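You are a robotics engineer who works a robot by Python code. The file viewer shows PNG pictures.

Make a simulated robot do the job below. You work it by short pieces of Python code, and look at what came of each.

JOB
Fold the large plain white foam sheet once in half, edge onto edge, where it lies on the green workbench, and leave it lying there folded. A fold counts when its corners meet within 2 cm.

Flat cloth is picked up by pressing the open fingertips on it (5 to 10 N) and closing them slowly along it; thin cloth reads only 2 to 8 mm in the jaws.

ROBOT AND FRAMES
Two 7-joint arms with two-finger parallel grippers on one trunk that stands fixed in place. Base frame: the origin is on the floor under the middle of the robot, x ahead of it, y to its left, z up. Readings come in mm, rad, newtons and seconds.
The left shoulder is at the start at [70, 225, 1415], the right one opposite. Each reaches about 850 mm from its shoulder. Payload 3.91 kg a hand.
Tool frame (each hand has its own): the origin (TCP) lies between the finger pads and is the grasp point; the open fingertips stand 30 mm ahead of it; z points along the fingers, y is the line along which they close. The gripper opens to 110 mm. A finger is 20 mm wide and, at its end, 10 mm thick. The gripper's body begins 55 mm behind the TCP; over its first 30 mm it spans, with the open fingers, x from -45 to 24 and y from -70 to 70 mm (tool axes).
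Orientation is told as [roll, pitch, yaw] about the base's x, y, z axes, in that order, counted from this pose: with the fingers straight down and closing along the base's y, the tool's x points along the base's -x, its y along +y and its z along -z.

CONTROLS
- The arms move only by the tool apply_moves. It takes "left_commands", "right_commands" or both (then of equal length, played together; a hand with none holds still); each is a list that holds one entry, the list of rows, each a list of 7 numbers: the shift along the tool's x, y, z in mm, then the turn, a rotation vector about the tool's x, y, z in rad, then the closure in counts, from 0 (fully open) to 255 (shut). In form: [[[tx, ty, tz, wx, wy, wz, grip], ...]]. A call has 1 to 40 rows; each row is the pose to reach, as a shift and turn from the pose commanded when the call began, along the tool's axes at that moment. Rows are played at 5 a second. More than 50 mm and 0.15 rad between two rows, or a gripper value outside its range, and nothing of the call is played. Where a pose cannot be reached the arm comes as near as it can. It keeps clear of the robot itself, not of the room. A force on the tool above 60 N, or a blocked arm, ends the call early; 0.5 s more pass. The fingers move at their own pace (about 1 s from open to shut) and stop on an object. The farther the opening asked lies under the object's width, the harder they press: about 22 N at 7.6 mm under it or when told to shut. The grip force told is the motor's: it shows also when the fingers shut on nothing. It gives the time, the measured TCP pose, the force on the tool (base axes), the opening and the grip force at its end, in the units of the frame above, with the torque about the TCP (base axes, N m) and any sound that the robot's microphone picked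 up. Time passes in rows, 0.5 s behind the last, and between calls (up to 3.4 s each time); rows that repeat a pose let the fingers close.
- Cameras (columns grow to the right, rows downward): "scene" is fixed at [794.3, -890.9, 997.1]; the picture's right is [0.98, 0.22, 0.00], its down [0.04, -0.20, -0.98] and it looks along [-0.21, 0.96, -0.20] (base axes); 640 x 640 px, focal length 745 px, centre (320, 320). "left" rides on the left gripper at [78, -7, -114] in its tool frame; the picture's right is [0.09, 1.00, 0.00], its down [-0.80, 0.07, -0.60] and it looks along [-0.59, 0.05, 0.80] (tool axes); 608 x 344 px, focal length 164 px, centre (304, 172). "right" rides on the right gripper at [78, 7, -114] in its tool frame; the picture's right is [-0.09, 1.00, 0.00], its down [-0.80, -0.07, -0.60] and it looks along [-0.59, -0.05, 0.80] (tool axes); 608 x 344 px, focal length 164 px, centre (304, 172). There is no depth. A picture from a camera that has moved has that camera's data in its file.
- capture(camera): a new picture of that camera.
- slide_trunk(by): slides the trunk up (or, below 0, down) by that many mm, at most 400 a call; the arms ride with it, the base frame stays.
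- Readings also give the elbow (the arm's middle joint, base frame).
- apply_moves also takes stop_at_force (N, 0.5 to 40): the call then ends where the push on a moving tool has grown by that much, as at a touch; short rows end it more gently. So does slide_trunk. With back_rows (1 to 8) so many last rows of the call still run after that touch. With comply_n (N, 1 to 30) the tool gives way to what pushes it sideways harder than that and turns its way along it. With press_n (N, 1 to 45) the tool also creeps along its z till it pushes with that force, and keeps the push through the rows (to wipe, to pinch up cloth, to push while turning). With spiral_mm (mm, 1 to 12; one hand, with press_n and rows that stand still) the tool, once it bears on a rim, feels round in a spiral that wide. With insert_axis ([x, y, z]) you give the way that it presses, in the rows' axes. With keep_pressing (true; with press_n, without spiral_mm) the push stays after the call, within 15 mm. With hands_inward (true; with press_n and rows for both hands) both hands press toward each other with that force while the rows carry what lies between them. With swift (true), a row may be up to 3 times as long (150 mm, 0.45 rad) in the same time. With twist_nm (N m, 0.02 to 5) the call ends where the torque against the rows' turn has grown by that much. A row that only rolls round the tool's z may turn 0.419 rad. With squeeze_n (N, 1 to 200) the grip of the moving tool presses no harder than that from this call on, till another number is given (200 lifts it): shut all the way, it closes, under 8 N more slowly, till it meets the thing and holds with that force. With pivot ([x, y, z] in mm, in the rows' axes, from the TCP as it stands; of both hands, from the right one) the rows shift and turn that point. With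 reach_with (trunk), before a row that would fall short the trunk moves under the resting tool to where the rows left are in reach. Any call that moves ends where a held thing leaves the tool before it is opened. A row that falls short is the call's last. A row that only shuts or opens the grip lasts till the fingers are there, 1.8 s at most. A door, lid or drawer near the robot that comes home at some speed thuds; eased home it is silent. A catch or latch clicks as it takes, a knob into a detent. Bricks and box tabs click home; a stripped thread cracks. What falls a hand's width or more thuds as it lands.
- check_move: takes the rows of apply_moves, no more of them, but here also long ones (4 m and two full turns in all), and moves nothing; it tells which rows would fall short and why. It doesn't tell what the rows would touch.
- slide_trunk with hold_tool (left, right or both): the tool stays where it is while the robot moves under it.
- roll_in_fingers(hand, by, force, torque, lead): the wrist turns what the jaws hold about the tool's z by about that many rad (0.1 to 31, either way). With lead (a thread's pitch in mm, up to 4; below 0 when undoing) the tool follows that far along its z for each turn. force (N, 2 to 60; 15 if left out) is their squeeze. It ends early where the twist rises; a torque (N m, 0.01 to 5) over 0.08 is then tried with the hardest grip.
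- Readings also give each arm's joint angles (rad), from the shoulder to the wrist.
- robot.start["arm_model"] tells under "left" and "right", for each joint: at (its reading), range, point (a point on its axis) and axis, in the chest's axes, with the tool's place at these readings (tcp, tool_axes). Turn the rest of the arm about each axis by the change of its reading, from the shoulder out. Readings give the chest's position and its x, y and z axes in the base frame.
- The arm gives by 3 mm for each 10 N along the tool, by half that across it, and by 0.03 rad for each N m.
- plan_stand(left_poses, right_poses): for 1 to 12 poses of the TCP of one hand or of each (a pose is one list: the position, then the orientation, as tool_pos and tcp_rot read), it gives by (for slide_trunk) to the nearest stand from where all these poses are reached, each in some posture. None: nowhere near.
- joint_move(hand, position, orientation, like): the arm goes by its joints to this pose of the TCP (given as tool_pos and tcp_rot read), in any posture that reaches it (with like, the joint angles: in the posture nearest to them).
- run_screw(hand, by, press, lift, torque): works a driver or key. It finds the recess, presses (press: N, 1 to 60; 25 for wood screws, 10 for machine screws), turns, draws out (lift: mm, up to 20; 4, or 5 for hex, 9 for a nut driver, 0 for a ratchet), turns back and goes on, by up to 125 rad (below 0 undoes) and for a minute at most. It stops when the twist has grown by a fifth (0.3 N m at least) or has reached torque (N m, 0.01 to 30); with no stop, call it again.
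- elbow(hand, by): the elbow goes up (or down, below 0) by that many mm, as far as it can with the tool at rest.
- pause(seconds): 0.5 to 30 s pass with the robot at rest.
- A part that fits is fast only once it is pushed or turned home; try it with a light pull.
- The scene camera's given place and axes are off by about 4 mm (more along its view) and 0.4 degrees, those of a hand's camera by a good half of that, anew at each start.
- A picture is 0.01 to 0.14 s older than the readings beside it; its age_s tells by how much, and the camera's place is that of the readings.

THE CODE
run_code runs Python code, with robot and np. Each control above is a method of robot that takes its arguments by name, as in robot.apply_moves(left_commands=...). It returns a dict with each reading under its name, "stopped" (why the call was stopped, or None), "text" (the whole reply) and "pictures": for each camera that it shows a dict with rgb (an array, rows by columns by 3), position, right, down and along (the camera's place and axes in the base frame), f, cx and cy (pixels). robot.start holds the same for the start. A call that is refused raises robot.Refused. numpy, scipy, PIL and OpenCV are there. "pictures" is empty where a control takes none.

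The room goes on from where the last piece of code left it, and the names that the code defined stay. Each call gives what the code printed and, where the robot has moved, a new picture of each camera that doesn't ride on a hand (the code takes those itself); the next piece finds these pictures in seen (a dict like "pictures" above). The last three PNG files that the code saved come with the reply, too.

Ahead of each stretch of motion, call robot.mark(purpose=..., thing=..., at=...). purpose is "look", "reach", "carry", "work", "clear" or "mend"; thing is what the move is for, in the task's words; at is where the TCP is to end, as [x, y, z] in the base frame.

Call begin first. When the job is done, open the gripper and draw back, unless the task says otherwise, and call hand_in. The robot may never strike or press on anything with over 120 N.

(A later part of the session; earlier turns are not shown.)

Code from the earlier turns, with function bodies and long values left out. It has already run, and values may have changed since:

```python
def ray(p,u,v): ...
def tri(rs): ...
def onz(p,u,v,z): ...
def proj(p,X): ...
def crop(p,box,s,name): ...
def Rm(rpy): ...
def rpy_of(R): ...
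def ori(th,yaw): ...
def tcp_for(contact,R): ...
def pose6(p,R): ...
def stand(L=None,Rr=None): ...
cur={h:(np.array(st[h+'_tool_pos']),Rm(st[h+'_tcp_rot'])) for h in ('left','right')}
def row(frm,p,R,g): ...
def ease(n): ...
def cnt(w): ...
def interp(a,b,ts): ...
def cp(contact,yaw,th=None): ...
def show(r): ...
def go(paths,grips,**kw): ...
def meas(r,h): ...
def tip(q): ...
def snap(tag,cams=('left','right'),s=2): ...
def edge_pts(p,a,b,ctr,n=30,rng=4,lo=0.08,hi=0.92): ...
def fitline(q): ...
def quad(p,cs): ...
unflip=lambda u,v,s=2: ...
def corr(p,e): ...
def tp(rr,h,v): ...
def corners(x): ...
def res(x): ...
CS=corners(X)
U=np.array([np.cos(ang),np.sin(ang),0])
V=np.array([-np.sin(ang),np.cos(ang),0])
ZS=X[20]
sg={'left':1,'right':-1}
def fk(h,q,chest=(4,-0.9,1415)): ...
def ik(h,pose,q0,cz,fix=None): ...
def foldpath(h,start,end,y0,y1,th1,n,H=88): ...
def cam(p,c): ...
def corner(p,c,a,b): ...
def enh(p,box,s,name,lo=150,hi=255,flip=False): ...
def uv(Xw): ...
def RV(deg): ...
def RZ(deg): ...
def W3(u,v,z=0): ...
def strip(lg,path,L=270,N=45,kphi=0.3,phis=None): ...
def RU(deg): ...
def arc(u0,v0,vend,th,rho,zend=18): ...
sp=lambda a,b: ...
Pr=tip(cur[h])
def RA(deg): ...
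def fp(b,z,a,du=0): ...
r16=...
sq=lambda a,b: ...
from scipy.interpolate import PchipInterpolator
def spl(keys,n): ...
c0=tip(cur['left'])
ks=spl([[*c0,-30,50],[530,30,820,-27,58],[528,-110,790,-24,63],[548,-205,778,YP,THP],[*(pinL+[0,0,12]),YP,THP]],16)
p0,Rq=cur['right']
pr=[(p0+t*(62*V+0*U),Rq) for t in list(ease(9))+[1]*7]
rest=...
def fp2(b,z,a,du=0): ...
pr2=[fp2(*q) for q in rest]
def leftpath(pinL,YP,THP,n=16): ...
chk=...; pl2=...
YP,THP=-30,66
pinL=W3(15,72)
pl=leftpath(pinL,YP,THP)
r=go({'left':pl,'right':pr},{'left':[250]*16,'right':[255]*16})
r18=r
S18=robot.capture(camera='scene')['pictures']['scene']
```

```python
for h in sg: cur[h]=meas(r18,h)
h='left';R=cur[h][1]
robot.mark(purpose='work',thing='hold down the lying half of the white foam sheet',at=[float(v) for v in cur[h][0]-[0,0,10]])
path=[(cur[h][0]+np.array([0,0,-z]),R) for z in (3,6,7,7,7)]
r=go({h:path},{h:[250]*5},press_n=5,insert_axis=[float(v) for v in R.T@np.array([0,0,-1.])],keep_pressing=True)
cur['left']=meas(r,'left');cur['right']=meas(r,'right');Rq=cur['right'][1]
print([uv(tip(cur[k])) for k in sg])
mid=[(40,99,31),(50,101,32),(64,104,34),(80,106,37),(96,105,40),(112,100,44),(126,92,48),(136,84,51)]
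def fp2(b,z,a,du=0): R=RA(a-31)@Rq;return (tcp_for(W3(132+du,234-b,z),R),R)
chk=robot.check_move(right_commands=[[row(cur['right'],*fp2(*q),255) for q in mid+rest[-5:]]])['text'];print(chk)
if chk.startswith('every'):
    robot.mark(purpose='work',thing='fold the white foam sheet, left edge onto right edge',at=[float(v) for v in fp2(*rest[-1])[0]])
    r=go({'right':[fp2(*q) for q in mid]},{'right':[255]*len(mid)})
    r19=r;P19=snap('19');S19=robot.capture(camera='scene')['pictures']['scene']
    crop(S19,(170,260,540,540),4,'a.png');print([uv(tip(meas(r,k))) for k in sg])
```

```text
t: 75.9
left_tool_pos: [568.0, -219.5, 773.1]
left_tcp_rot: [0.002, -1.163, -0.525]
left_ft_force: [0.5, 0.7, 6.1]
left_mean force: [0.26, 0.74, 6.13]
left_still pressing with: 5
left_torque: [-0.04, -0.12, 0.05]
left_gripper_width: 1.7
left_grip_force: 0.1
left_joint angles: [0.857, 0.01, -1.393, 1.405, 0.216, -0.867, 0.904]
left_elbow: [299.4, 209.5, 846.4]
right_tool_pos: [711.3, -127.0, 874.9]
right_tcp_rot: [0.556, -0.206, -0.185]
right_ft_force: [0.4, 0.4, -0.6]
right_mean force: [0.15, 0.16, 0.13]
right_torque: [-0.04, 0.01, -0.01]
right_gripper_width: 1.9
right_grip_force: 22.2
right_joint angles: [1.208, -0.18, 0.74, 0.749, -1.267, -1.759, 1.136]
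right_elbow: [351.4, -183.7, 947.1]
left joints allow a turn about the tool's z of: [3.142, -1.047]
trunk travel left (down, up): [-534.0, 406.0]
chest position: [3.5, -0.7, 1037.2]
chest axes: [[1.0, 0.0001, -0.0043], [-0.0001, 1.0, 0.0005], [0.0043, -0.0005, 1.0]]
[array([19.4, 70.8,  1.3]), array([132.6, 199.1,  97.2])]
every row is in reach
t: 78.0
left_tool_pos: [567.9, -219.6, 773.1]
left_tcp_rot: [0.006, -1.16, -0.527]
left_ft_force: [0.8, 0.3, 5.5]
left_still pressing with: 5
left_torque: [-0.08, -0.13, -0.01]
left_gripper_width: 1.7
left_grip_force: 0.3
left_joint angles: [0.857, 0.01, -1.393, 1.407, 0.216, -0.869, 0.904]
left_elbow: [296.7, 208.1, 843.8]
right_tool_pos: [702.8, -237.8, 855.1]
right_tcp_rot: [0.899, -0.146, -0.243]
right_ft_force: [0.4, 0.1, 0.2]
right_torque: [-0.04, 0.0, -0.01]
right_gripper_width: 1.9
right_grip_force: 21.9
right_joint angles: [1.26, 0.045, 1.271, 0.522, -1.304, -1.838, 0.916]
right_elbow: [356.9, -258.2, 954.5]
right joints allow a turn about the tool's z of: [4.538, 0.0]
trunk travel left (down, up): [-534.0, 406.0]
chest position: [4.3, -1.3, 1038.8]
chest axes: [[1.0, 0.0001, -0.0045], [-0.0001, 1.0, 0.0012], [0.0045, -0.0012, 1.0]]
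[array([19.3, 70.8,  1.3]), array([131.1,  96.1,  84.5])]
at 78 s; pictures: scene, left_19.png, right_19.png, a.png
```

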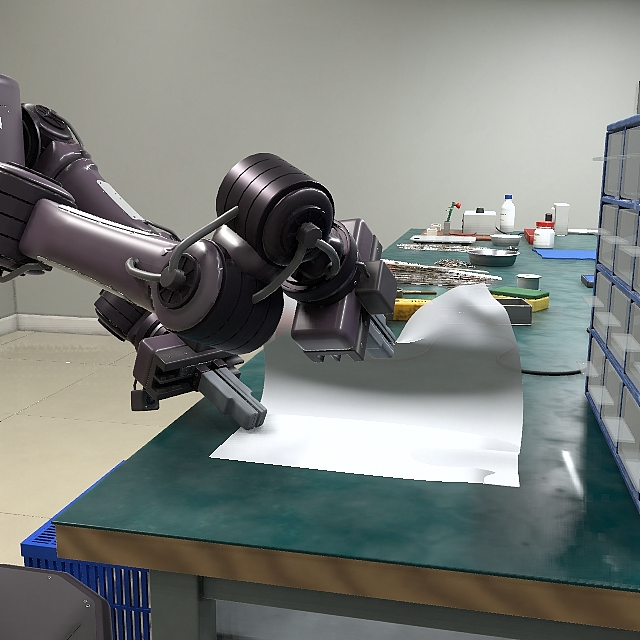

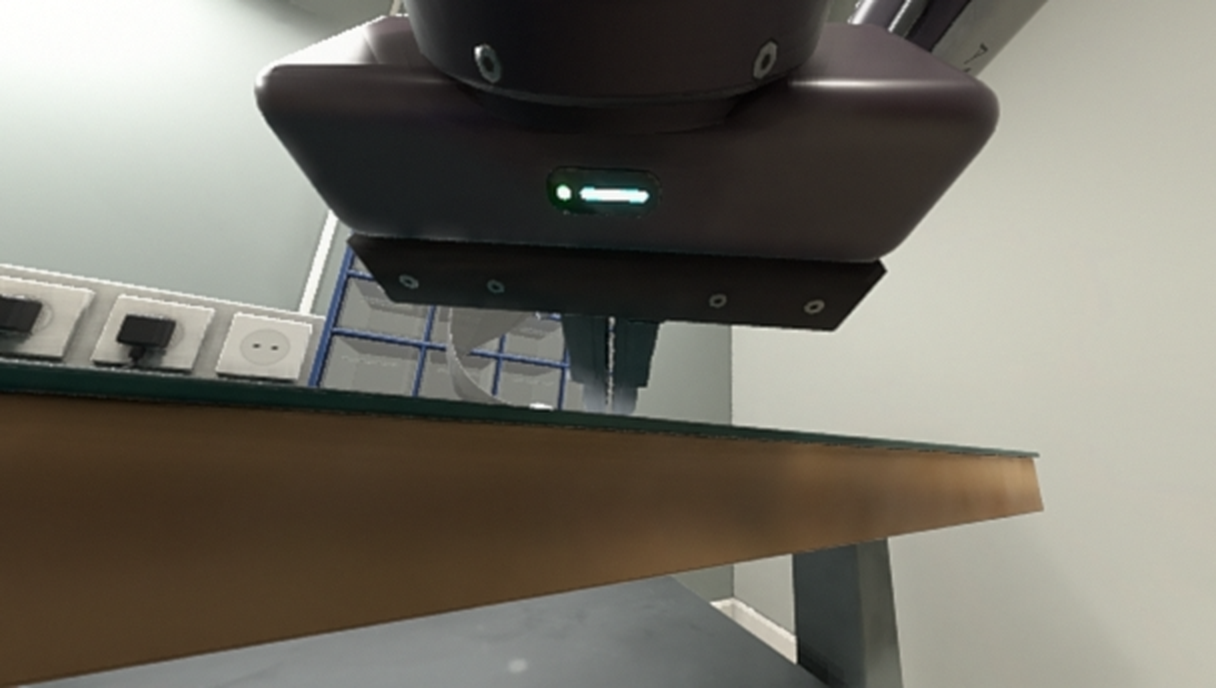

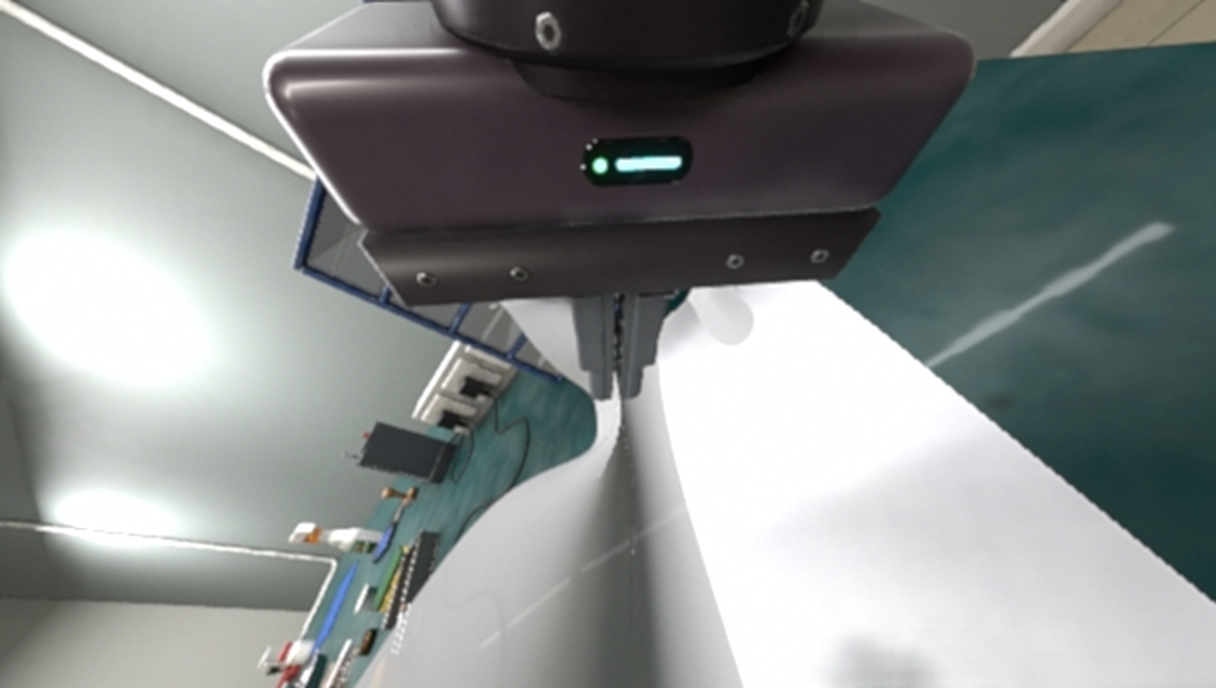

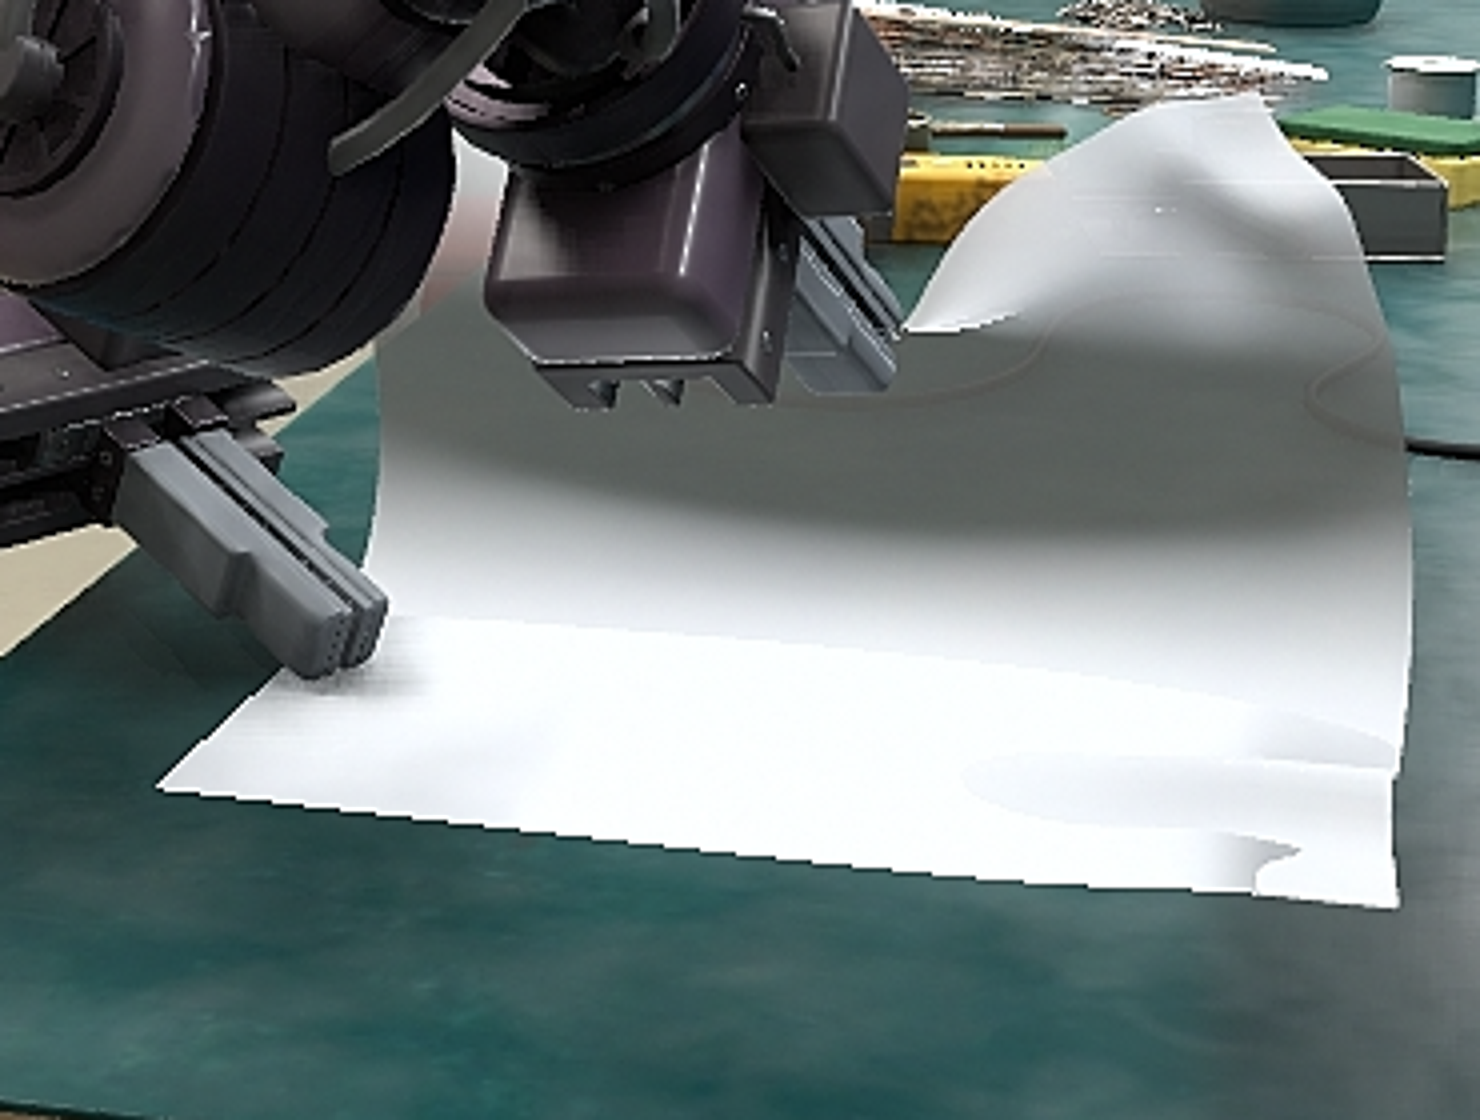

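```python
cur['right']=meas(r19,'right')
qr=np.array(r19['right_joint angles']);print(fk('right',qr,(4.5,-.8,1038))[2][3:].round())
last=[(145,75,53),(153,63,55),(160,50,57),(165,37,58),(168,26,59),(169,20,59)]
q=qr
for a in last:
    q,e=ik('right',fp2(*a),q,1038);pts=fk('right',q,(4.5,-.8,1038))[2];print(q.round(2),round(e,1),pts[4].round(),pts[5].round())
chk=robot.check_move(right_commands=[[row(cur['right'],*fp2(*q),255) for q in last]])['text'];print(chk)
```

```text
[[ 358. -258.  953.]
 [ 608. -388.  912.]
 [ 647. -377.  975.]
 [ 663. -337.  942.]]
[ 1.23  0.09  1.25  0.48 -1.23 -1.76  0.83] 0.0 [ 603. -400.  896.] [ 649. -390.  955.]
[ 1.21  0.12  1.25  0.43 -1.18 -1.72  0.76] 0.0 [ 598. -410.  881.] [ 648. -403.  937.]
[ 1.19  0.16  1.26  0.38 -1.11 -1.68  0.68] 0.0 [ 593. -418.  867.] [ 647. -414.  918.]
[ 1.17  0.19  1.25  0.35 -1.05 -1.64  0.6 ] 0.0 [ 588. -423.  855.] [ 647. -421.  902.]
[ 1.16  0.21  1.24  0.31 -0.99 -1.61  0.53] 0.0 [ 584. -426.  845.] [ 646. -426.  887.]
[ 1.15  0.21  1.24  0.3  -0.97 -1.6   0.5 ] 0.0 [ 583. -427.  841.] [ 646. -427.  881.]
every row is in reach
at 78 s; pictures: scene
```

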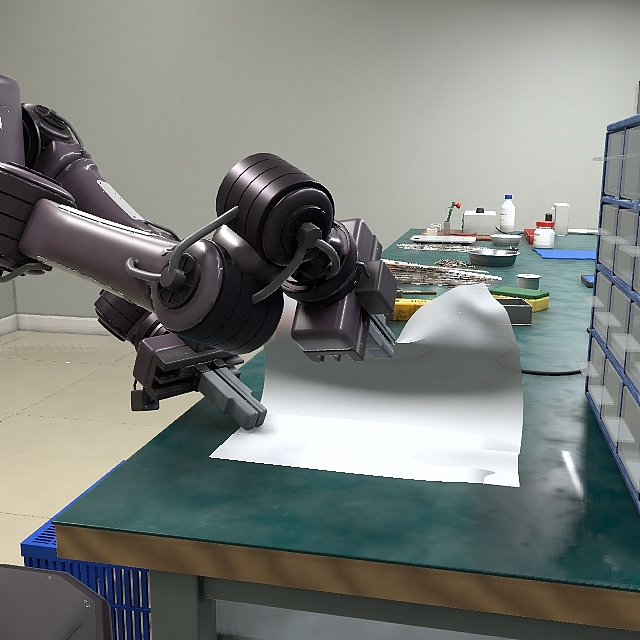

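```python
r=go({'right':[fp2(*q) for q in last]},{'right':[255]*len(last)})
r20=r;P20=snap('20');S20=robot.capture(camera='scene')['pictures']['scene']
crop(S20,(170,260,540,540),4,'a.png');print([uv(tip(meas(r,k))) for k in sg])
```

```text
t: 79.7
left_tool_pos: [567.9, -219.7, 773.1]
left_tcp_rot: [0.006, -1.16, -0.526]
left_ft_force: [1.1, 0.4, 4.3]
left_still pressing with: 5
left_torque: [-0.03, -0.15, 0.03]
left_gripper_width: 1.7
left_grip_force: 0.1
left_joint angles: [0.857, 0.01, -1.393, 1.407, 0.215, -0.867, 0.904]
left_elbow: [296.7, 208.1, 843.8]
right_tool_pos: [700.6, -272.6, 785.2]
right_tcp_rot: [1.05, -0.129, -0.273]
right_ft_force: [0.3, 0.6, 0.1]
right_torque: [0.0, 0.03, -0.03]
right_gripper_width: 1.9
right_grip_force: 22.2
right_joint angles: [1.145, 0.208, 1.257, 0.318, -1.042, -1.607, 0.562]
right_elbow: [336.7, -307.3, 925.8]
right joints allow a turn about the tool's z of: [4.189, -3.491]
trunk travel left (down, up): [-534.0, 406.0]
chest position: [4.2, -1.5, 1038.8]
chest axes: [[1.0, 0.0, -0.0044], [0.0, 1.0, 0.0014], [0.0044, -0.0014, 1.0]]
[array([19.3, 70.7,  1.3]), array([131.6,  64. ,  18.4])]
at 80 s; pictures: scene, left_20.png, right_20.png, a.png
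```

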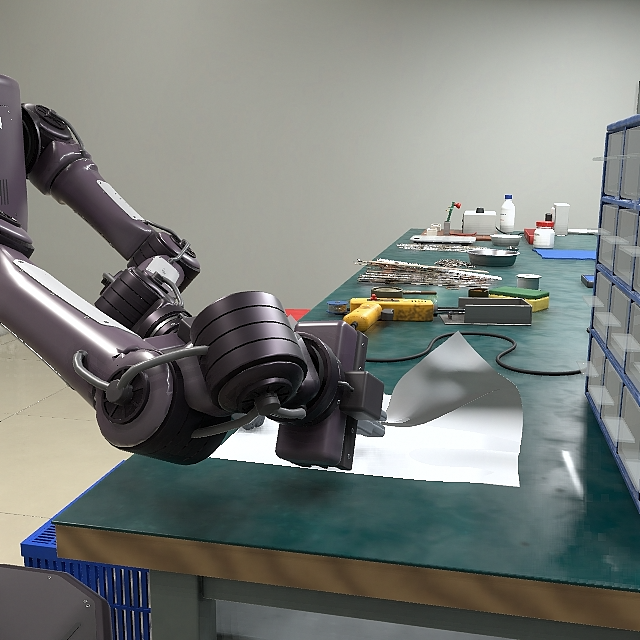

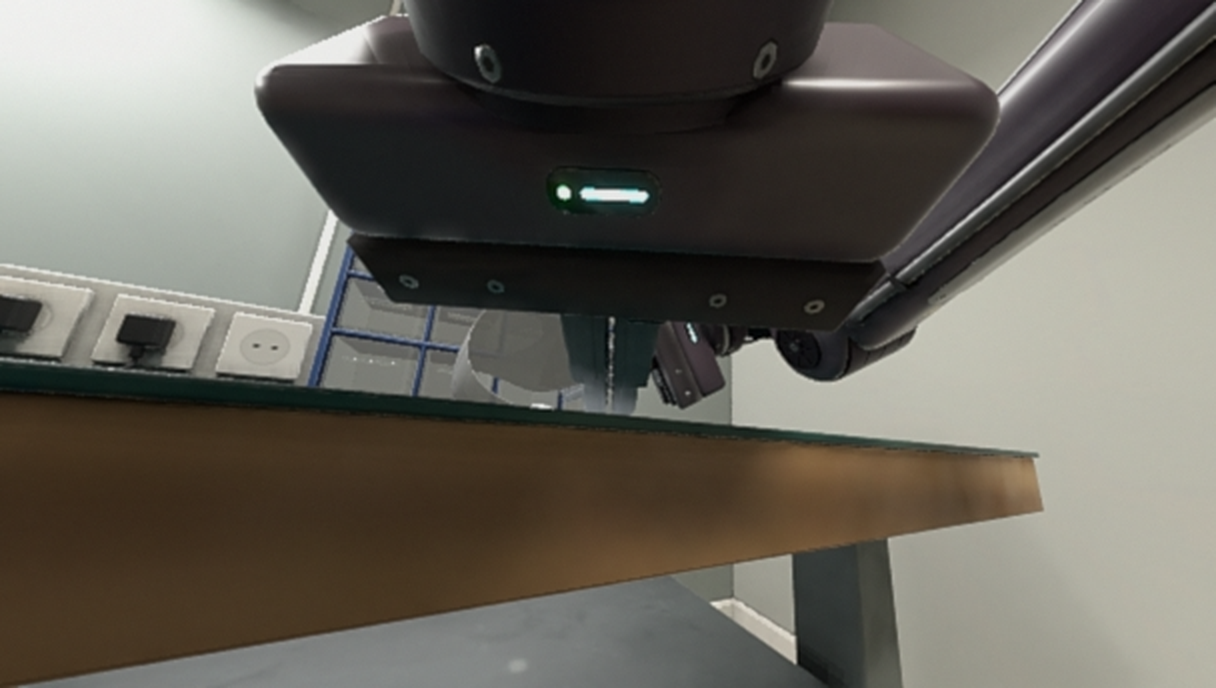

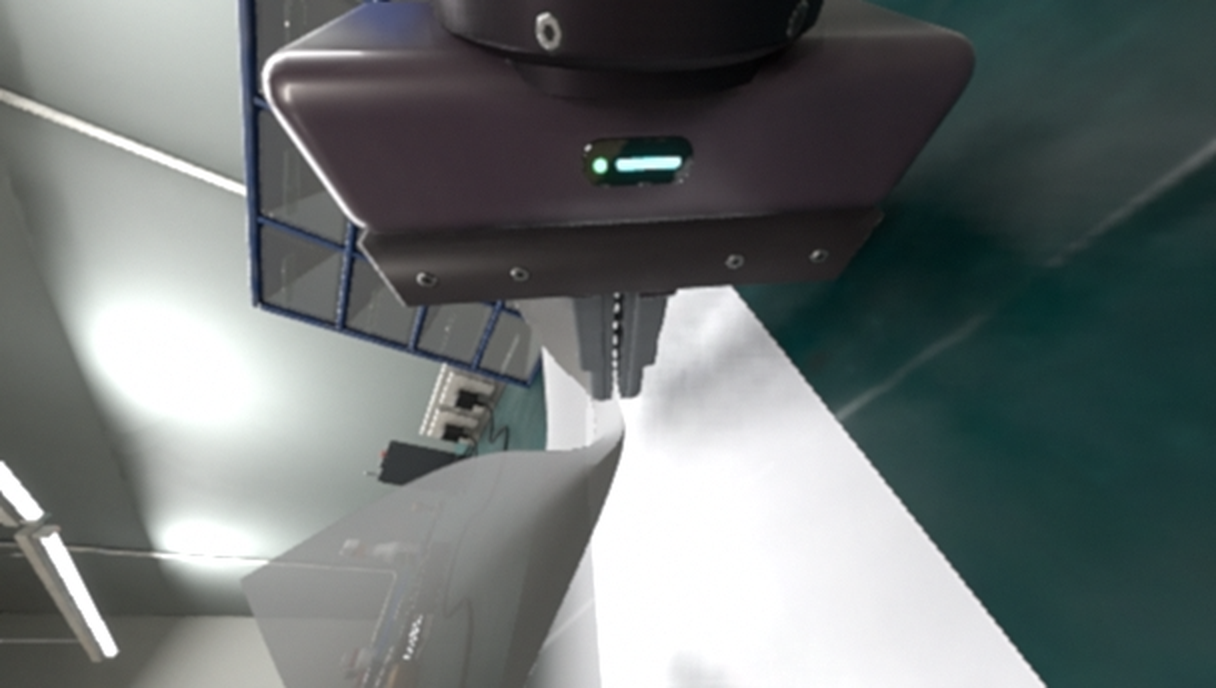

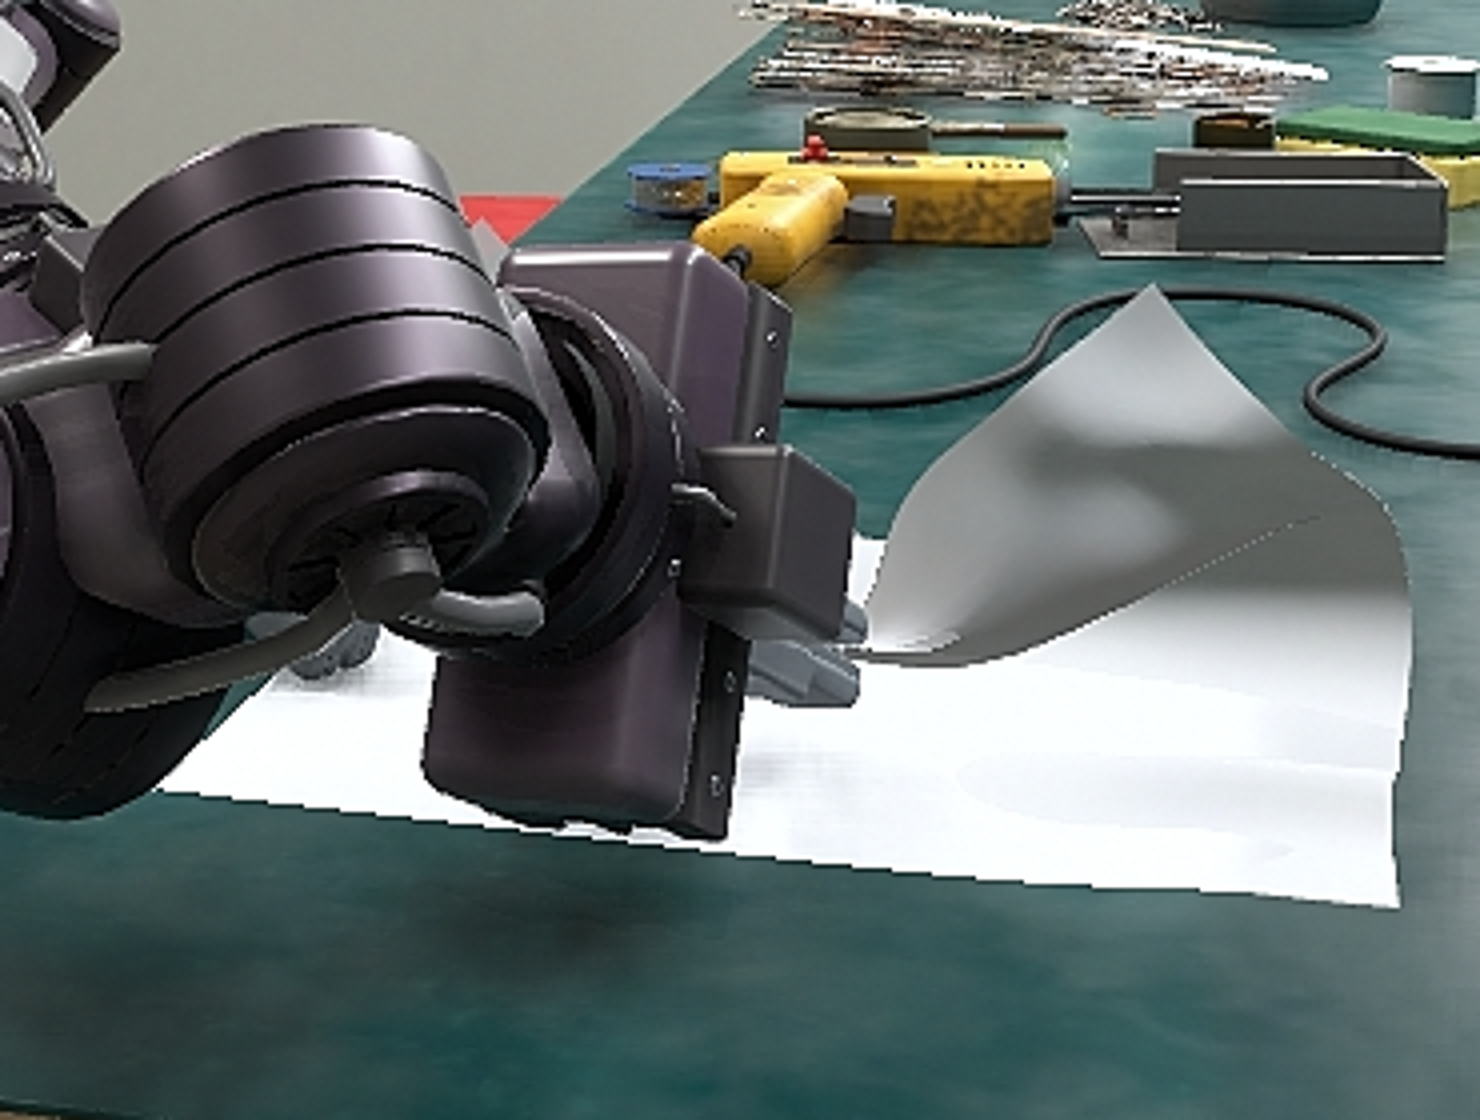

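```python
S20c=cam(S20,'scene');L20=cam(P20['left'],'left');R20=cam(P20['right'],'right');S19c=cam(S19,'scene')
print('A',uv(onz(S19c,*sq(155,789),ZS)),'D',uv(onz(S20c,*sq(1400,908),ZS+3)))
print('AD by right cam',[uv(onz(R20,*unflip(*q),ZS)) for q in [(1045,685),(835,412),(735,288)]])
x,e=tri([ray(S20c,*sq(480,217)),ray(R20,*unflip(242,578))]);print('B',uv(x),np.round(e,1))
def onu(p,px_,u0): o,d=ray(p,*px_);return uv(o+d*((CS[0]+u0*U-o)@U)/(d@U))
print('loop near',[onu(L20,unflip(*q),3) for q in [(530,402),(495,390),(475,370),(467,345),(472,325),(487,310)]])
print('loop far',[onu(L20,unflip(*q),270) for q in [(453,385),(455,360)]])
print('C',[onu(S20c,sq(1155,283),u0) for u0 in (220,225,230,235)])
```

```text
A [ 4.5 -8.2  0. ] D [269.2   0.4   3. ]
AD by right cam [array([27.2, -8.7,  0. ]), array([76.7, -8.6,  0. ]), array([143. ,  -6.9,   0. ])]
B [ 54.1  72.2 115.2] [1.4 1.4]
loop near [array([  3. , 110.2,   1.4]), array([  3. , 123.5,   4.5]), array([  3. , 131.5,  10.9]), array([  3. , 135.6,  19.6]), array([  3. , 135.2,  27.3]), array([  3. , 130.9,  34.1])]
loop far [array([270. , 143.8,  20.7]), array([270. , 146.4,  47.9])]
C [array([220. , -48.6, 137. ]), array([ 225. , -104.4,  148.9]), array([ 230. , -160.2,  160.9]), array([ 235. , -216. ,  172.8])]
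at 80 s; pictures: none, as the robot has not moved
```

```python
for h in sg: cur[h]=meas(r20,h)
h='right';Rq2=RA(-7)@cur[h][1]
tgt=(tcp_for(W3(133,57,13),Rq2),Rq2)
def leftkeys(keys,n):
    keys=[[*W3(*k[:3]),k[3],k[4]] for k in keys]
    return [cp(k[:3],k[3],k[4]) for k in spl(keys,n)]
pr=interp(cur[h],tgt,[.4,.8,1,1,1,1])
for ye,te in ((-68,48),(-60,48)):
    pl=leftkeys([(19.3,70.7,1.3,-30,66.4),(12,74,9,-30,66),(-22,92,22,-30,64),(-25,160,60,-40,56),(30,205,85,(ye-50)/2,50),(95,165,85,ye,te),(120,117,64,ye,te),(122,110,48,ye,te)],22)
    pl_=[cur['left']]*3+pl+[cp(W3(122,108,0),ye,te),cp(W3(122,140,0),ye,te)]
    print(ye,te,robot.check_move(left_commands=[[row(cur['left'],*q,250) for q in pl_]],right_commands=[[row(cur['right'],*q,255) for q in pr[:3]+[tgt]*(len(pl_)-3)]])['text'][:250])
robot.mark(purpose='work',thing='set the folded edge of the foam sheet down',at=[float(v) for v in tgt[0]-[0,0,3]])
r=go({h:pr},{h:[255]*6},press_n=3,insert_axis=[float(v) for v in cur[h][1].T@np.array([0,0,-1.])],keep_pressing=True)
r21=r;print([uv(tip(meas(r,k))) for k in sg])
```

```text
-68 48 every row is in reach
-60 48 every row is in reach
t: 81.0
left_tool_pos: [567.9, -219.6, 773.2]
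left_tcp_rot: [0.006, -1.16, -0.527]
left_ft_force: [1.3, -0.3, 3.7]
left_mean force: [0.87, 0.6, 4.72]
left_still pressing with: 5
left_torque: [-0.08, -0.11, 0.02]
left_gripper_width: 1.7
left_grip_force: 0.1
left_joint angles: [0.857, 0.01, -1.393, 1.407, 0.215, -0.867, 0.904]
left_elbow: [296.7, 208.1, 843.8]
right_tool_pos: [700.8, -277.6, 778.3]
right_tcp_rot: [0.932, -0.154, -0.258]
right_ft_force: [-0.3, 0.7, 3.7]
right_mean force: [-0.36, -0.06, 0.6]
right_still pressing with: 3
right_torque: [0.17, 0.05, 0.05]
right_gripper_width: 1.9
right_grip_force: 21.7
right_joint angles: [1.131, 0.178, 1.145, 0.401, -1.058, -1.602, 0.585]
right_elbow: [337.5, -295.3, 920.6]
right joints allow a turn about the tool's z of: [4.363, -3.665]
trunk travel left (down, up): [-534.0, 406.0]
chest position: [3.9, -1.3, 1038.8]
chest axes: [[1.0, 0.0001, -0.0041], [-0.0001, 1.0, 0.0013], [0.0041, -0.0013, 1.0]]
[array([19.3, 70.8,  1.4]), array([132.2,  56.9,   8.4])]
at 81 s; pictures: scene
```

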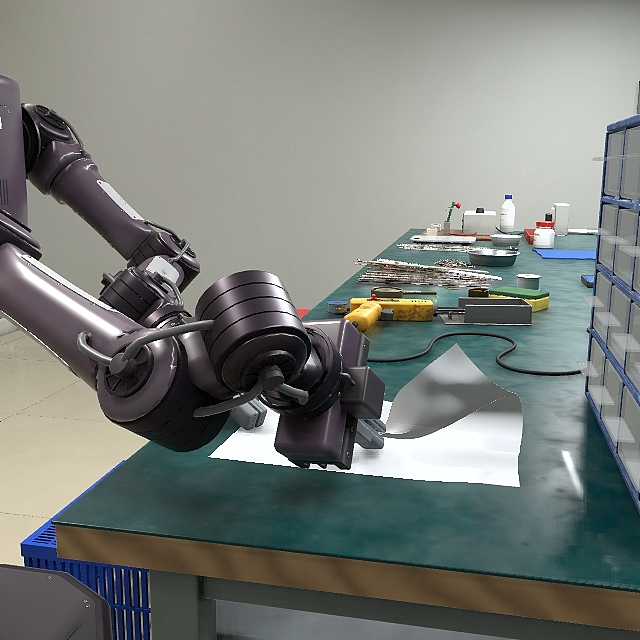

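```python
for h in sg: cur[h]=meas(r21,h)
ye,te=-66,48
pl=leftkeys([(19.3,70.7,1.3,-30,66.4),(12,74,10,-30,66),(-22,92,23,-30,64),(-25,160,61,-40,56),(30,205,86,(ye-50)/2,50),(95,165,86,ye,te),(122,117,66,ye,te),(126,108,52,ye,te)],20)
robot.mark(purpose='reach',thing='top of the fold of the white foam sheet',at=[float(v) for v in cp(W3(126,106,2),ye,te)[0]])
r=go({'left':pl},{'left':[250]*len(pl)})
r22=r;P22=snap('22');S22=robot.capture(camera='scene')['pictures']['scene']
crop(S22,(170,260,540,540),4,'a.png');print([uv(tip(meas(r,k))) for k in sg])
```

```text
t: 85.6
left_tool_pos: [694.5, -187.9, 825.5]
left_tcp_rot: [-0.009, -0.832, -1.142]
left_ft_force: [0.0, 0.3, 0.7]
left_torque: [0.01, -0.03, -0.01]
left_gripper_width: 1.8
left_grip_force: 0.1
left_joint angles: [1.337, -0.333, -0.374, 0.234, -0.887, -0.525, 0.25]
left_elbow: [347.0, 122.6, 990.8]
right_tool_pos: [700.9, -278.1, 778.3]
right_tcp_rot: [0.932, -0.155, -0.258]
right_ft_force: [0.4, -0.4, 2.8]
right_still pressing with: 3
right_torque: [0.05, -0.01, -0.03]
right_gripper_width: 1.9
right_grip_force: 21.9
right_joint angles: [1.133, 0.176, 1.15, 0.407, -1.07, -1.609, 0.595]
right_elbow: [337.5, -295.3, 920.6]
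left joints allow a turn about the tool's z of: [3.142, -0.873]
trunk travel left (down, up): [-534.0, 406.0]
chest position: [5.2, -1.7, 1038.9]
chest axes: [[1.0, 0.0, -0.0052], [0.0, 1.0, 0.0017], [0.0052, -0.0017, 1.0]]
[array([129.5, 107.2,  47.2]), array([132.3,  56.4,   8.4])]
at 86 s; pictures: scene, left_22.png, right_22.png, a.png
```

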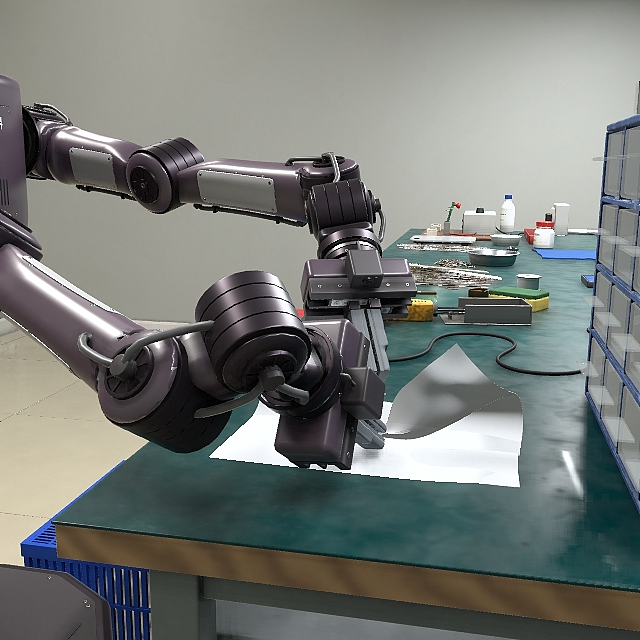

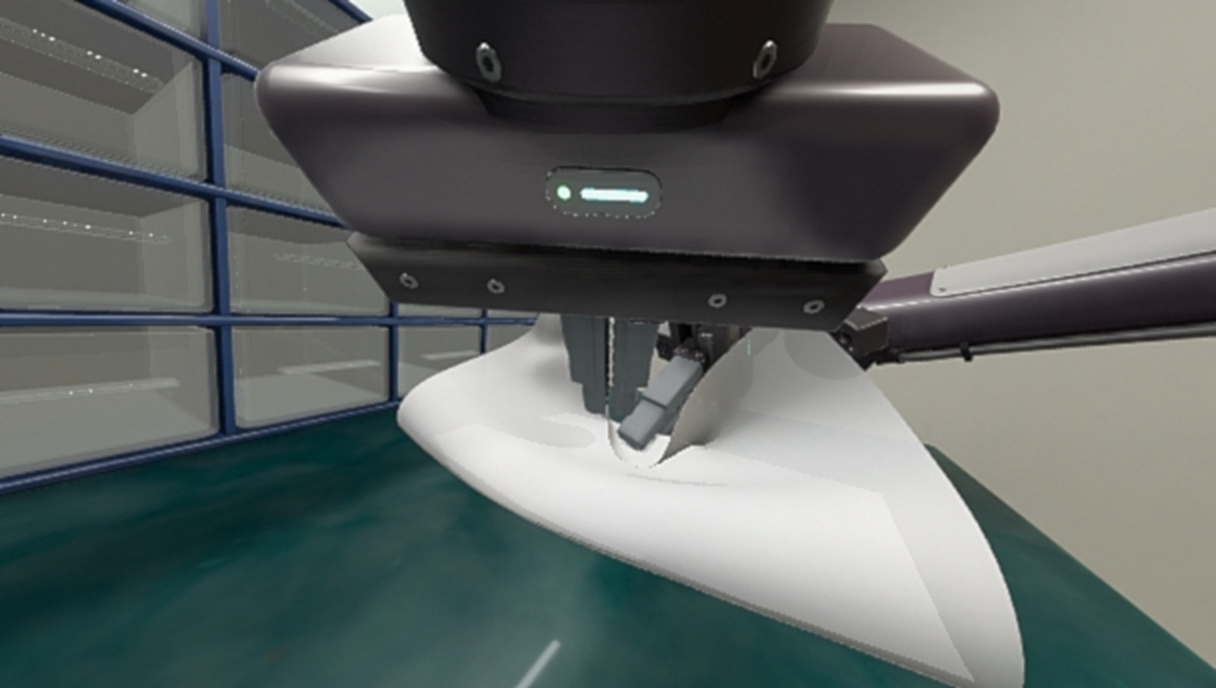

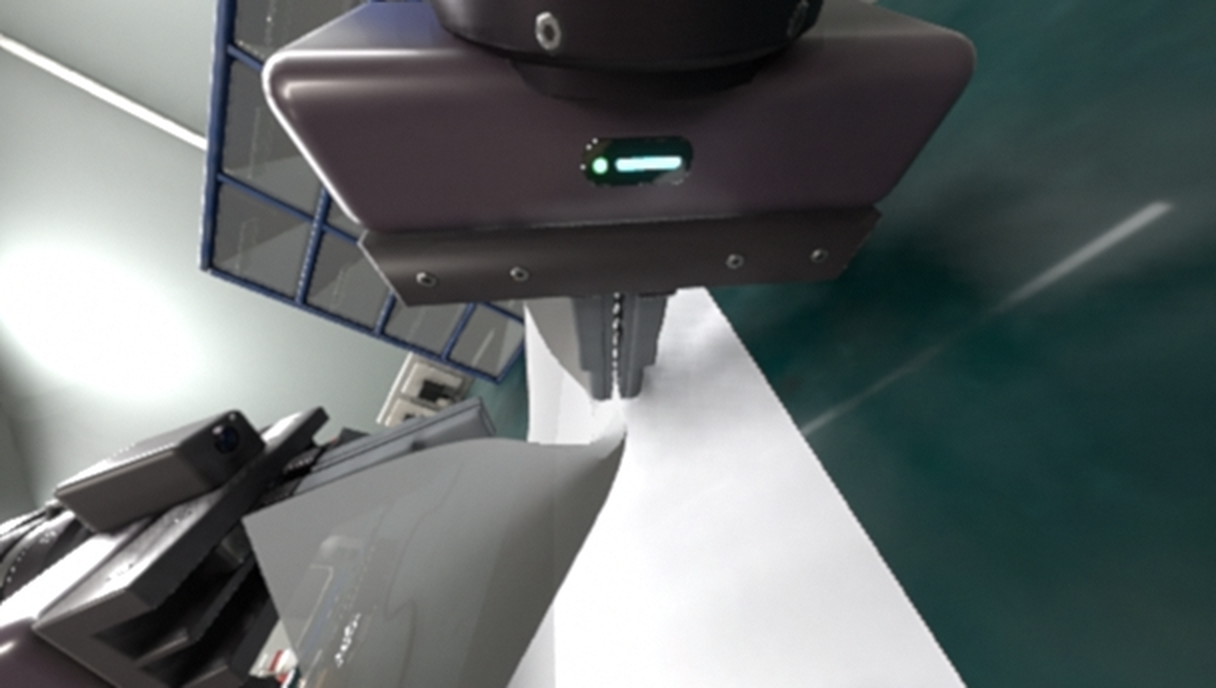

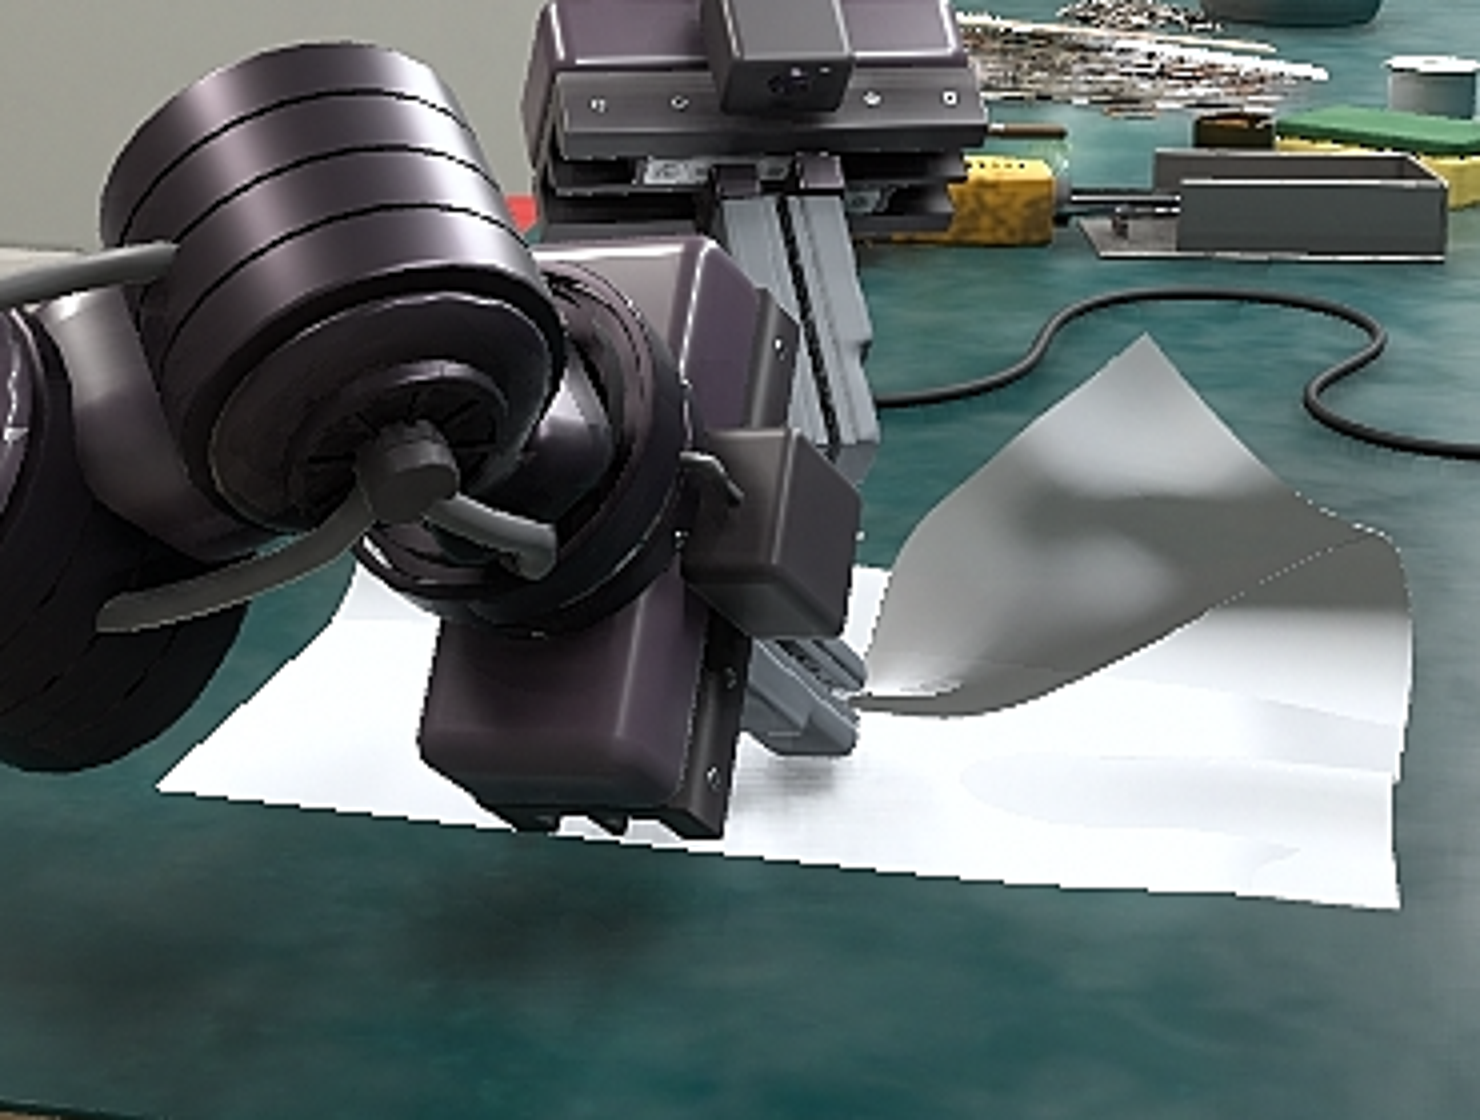

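```python
for h in sg: cur[h]=meas(r22,h)
h='left';R=cur[h][1]
robot.mark(purpose='work',thing='hold the fold of the white foam sheet down',at=[float(v) for v in tcp_for(W3(130,112,2),R)])
r=go({h:[(tcp_for(W3(130,v,z),R),R) for v,z in ((108,40),(109,31),(110,22),(111,14),(112,9))]},{h:[250]*5})
cur[h]=meas(r,h)
r=go({h:[cur[h]]*6},{h:[250]*6},press_n=6,insert_axis=[float(v) for v in R.T@np.array([0,0,-1.])],keep_pressing=True)
r23=r;P23=snap('23');S23=robot.capture(camera='scene')['pictures']['scene']
crop(S23,(170,260,540,540),4,'a.png');print([uv(tip(meas(r,k))) for k in sg])
```

```text
t: 87.1
left_tool_pos: [693.5, -185.9, 785.5]
left_tcp_rot: [-0.011, -0.832, -1.142]
left_ft_force: [-0.1, 0.2, -1.1]
left_torque: [0.0, -0.02, -0.02]
left_gripper_width: 1.8
left_grip_force: 0.0
left_joint angles: [1.225, -0.344, -0.225, 0.272, -0.784, -0.627, 0.045]
left_elbow: [341.7, 122.9, 961.1]
right_tool_pos: [700.9, -278.1, 778.3]
right_tcp_rot: [0.931, -0.154, -0.258]
right_ft_force: [0.1, -0.4, 3.5]
right_still pressing with: 3
right_torque: [0.06, -0.01, 0.01]
right_gripper_width: 1.9
right_grip_force: 22.1
right_joint angles: [1.133, 0.176, 1.15, 0.407, -1.07, -1.609, 0.595]
right_elbow: [337.5, -295.3, 920.6]
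left joints allow a turn about the tool's z of: [2.967, -0.175]
trunk travel left (down, up): [-534.0, 406.0]
chest position: [5.1, -1.7, 1038.4]
chest axes: [[1.0, 0.0, -0.0051], [0.0, 1.0, 0.0016], [0.0051, -0.0016, 1.0]]
t: 88.5
left_tool_pos: [694.0, -186.4, 778.1]
left_tcp_rot: [-0.003, -0.84, -1.15]
left_ft_force: [-2.3, 1.3, 5.7]
left_mean force: [-0.49, 0.46, 2.36]
left_still pressing with: 6
left_torque: [-0.04, 0.0, -0.02]
left_gripper_width: 1.8
left_grip_force: 0.0
left_joint angles: [1.236, -0.349, -0.206, 0.222, -0.756, -0.604, -0.007]
left_elbow: [340.0, 117.6, 965.6]
right_tool_pos: [700.5, -277.9, 778.4]
right_tcp_rot: [0.929, -0.156, -0.259]
right_ft_force: [0.9, -0.8, 3.0]
right_mean force: [0.26, -0.05, 2.67]
right_still pressing with: 3
right_torque: [0.05, 0.0, -0.01]
right_gripper_width: 1.9
right_grip_force: 22.2
right_joint angles: [1.133, 0.176, 1.148, 0.407, -1.066, -1.607, 0.593]
right_elbow: [337.5, -295.3, 920.6]
left joints allow a turn about the tool's z of: [0.524, 0.0]
trunk travel left (down, up): [-534.0, 406.0]
chest position: [4.6, -1.3, 1038.0]
chest axes: [[1.0, 0.0001, -0.0043], [-0.0001, 1.0, 0.0013], [0.0043, -0.0013, 1.0]]
[array([129.1, 108.5,  -0.1]), array([132. ,  56.5,   8.4])]
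at 89 s; pictures: scene, left_23.png, right_23.png, a.png
```

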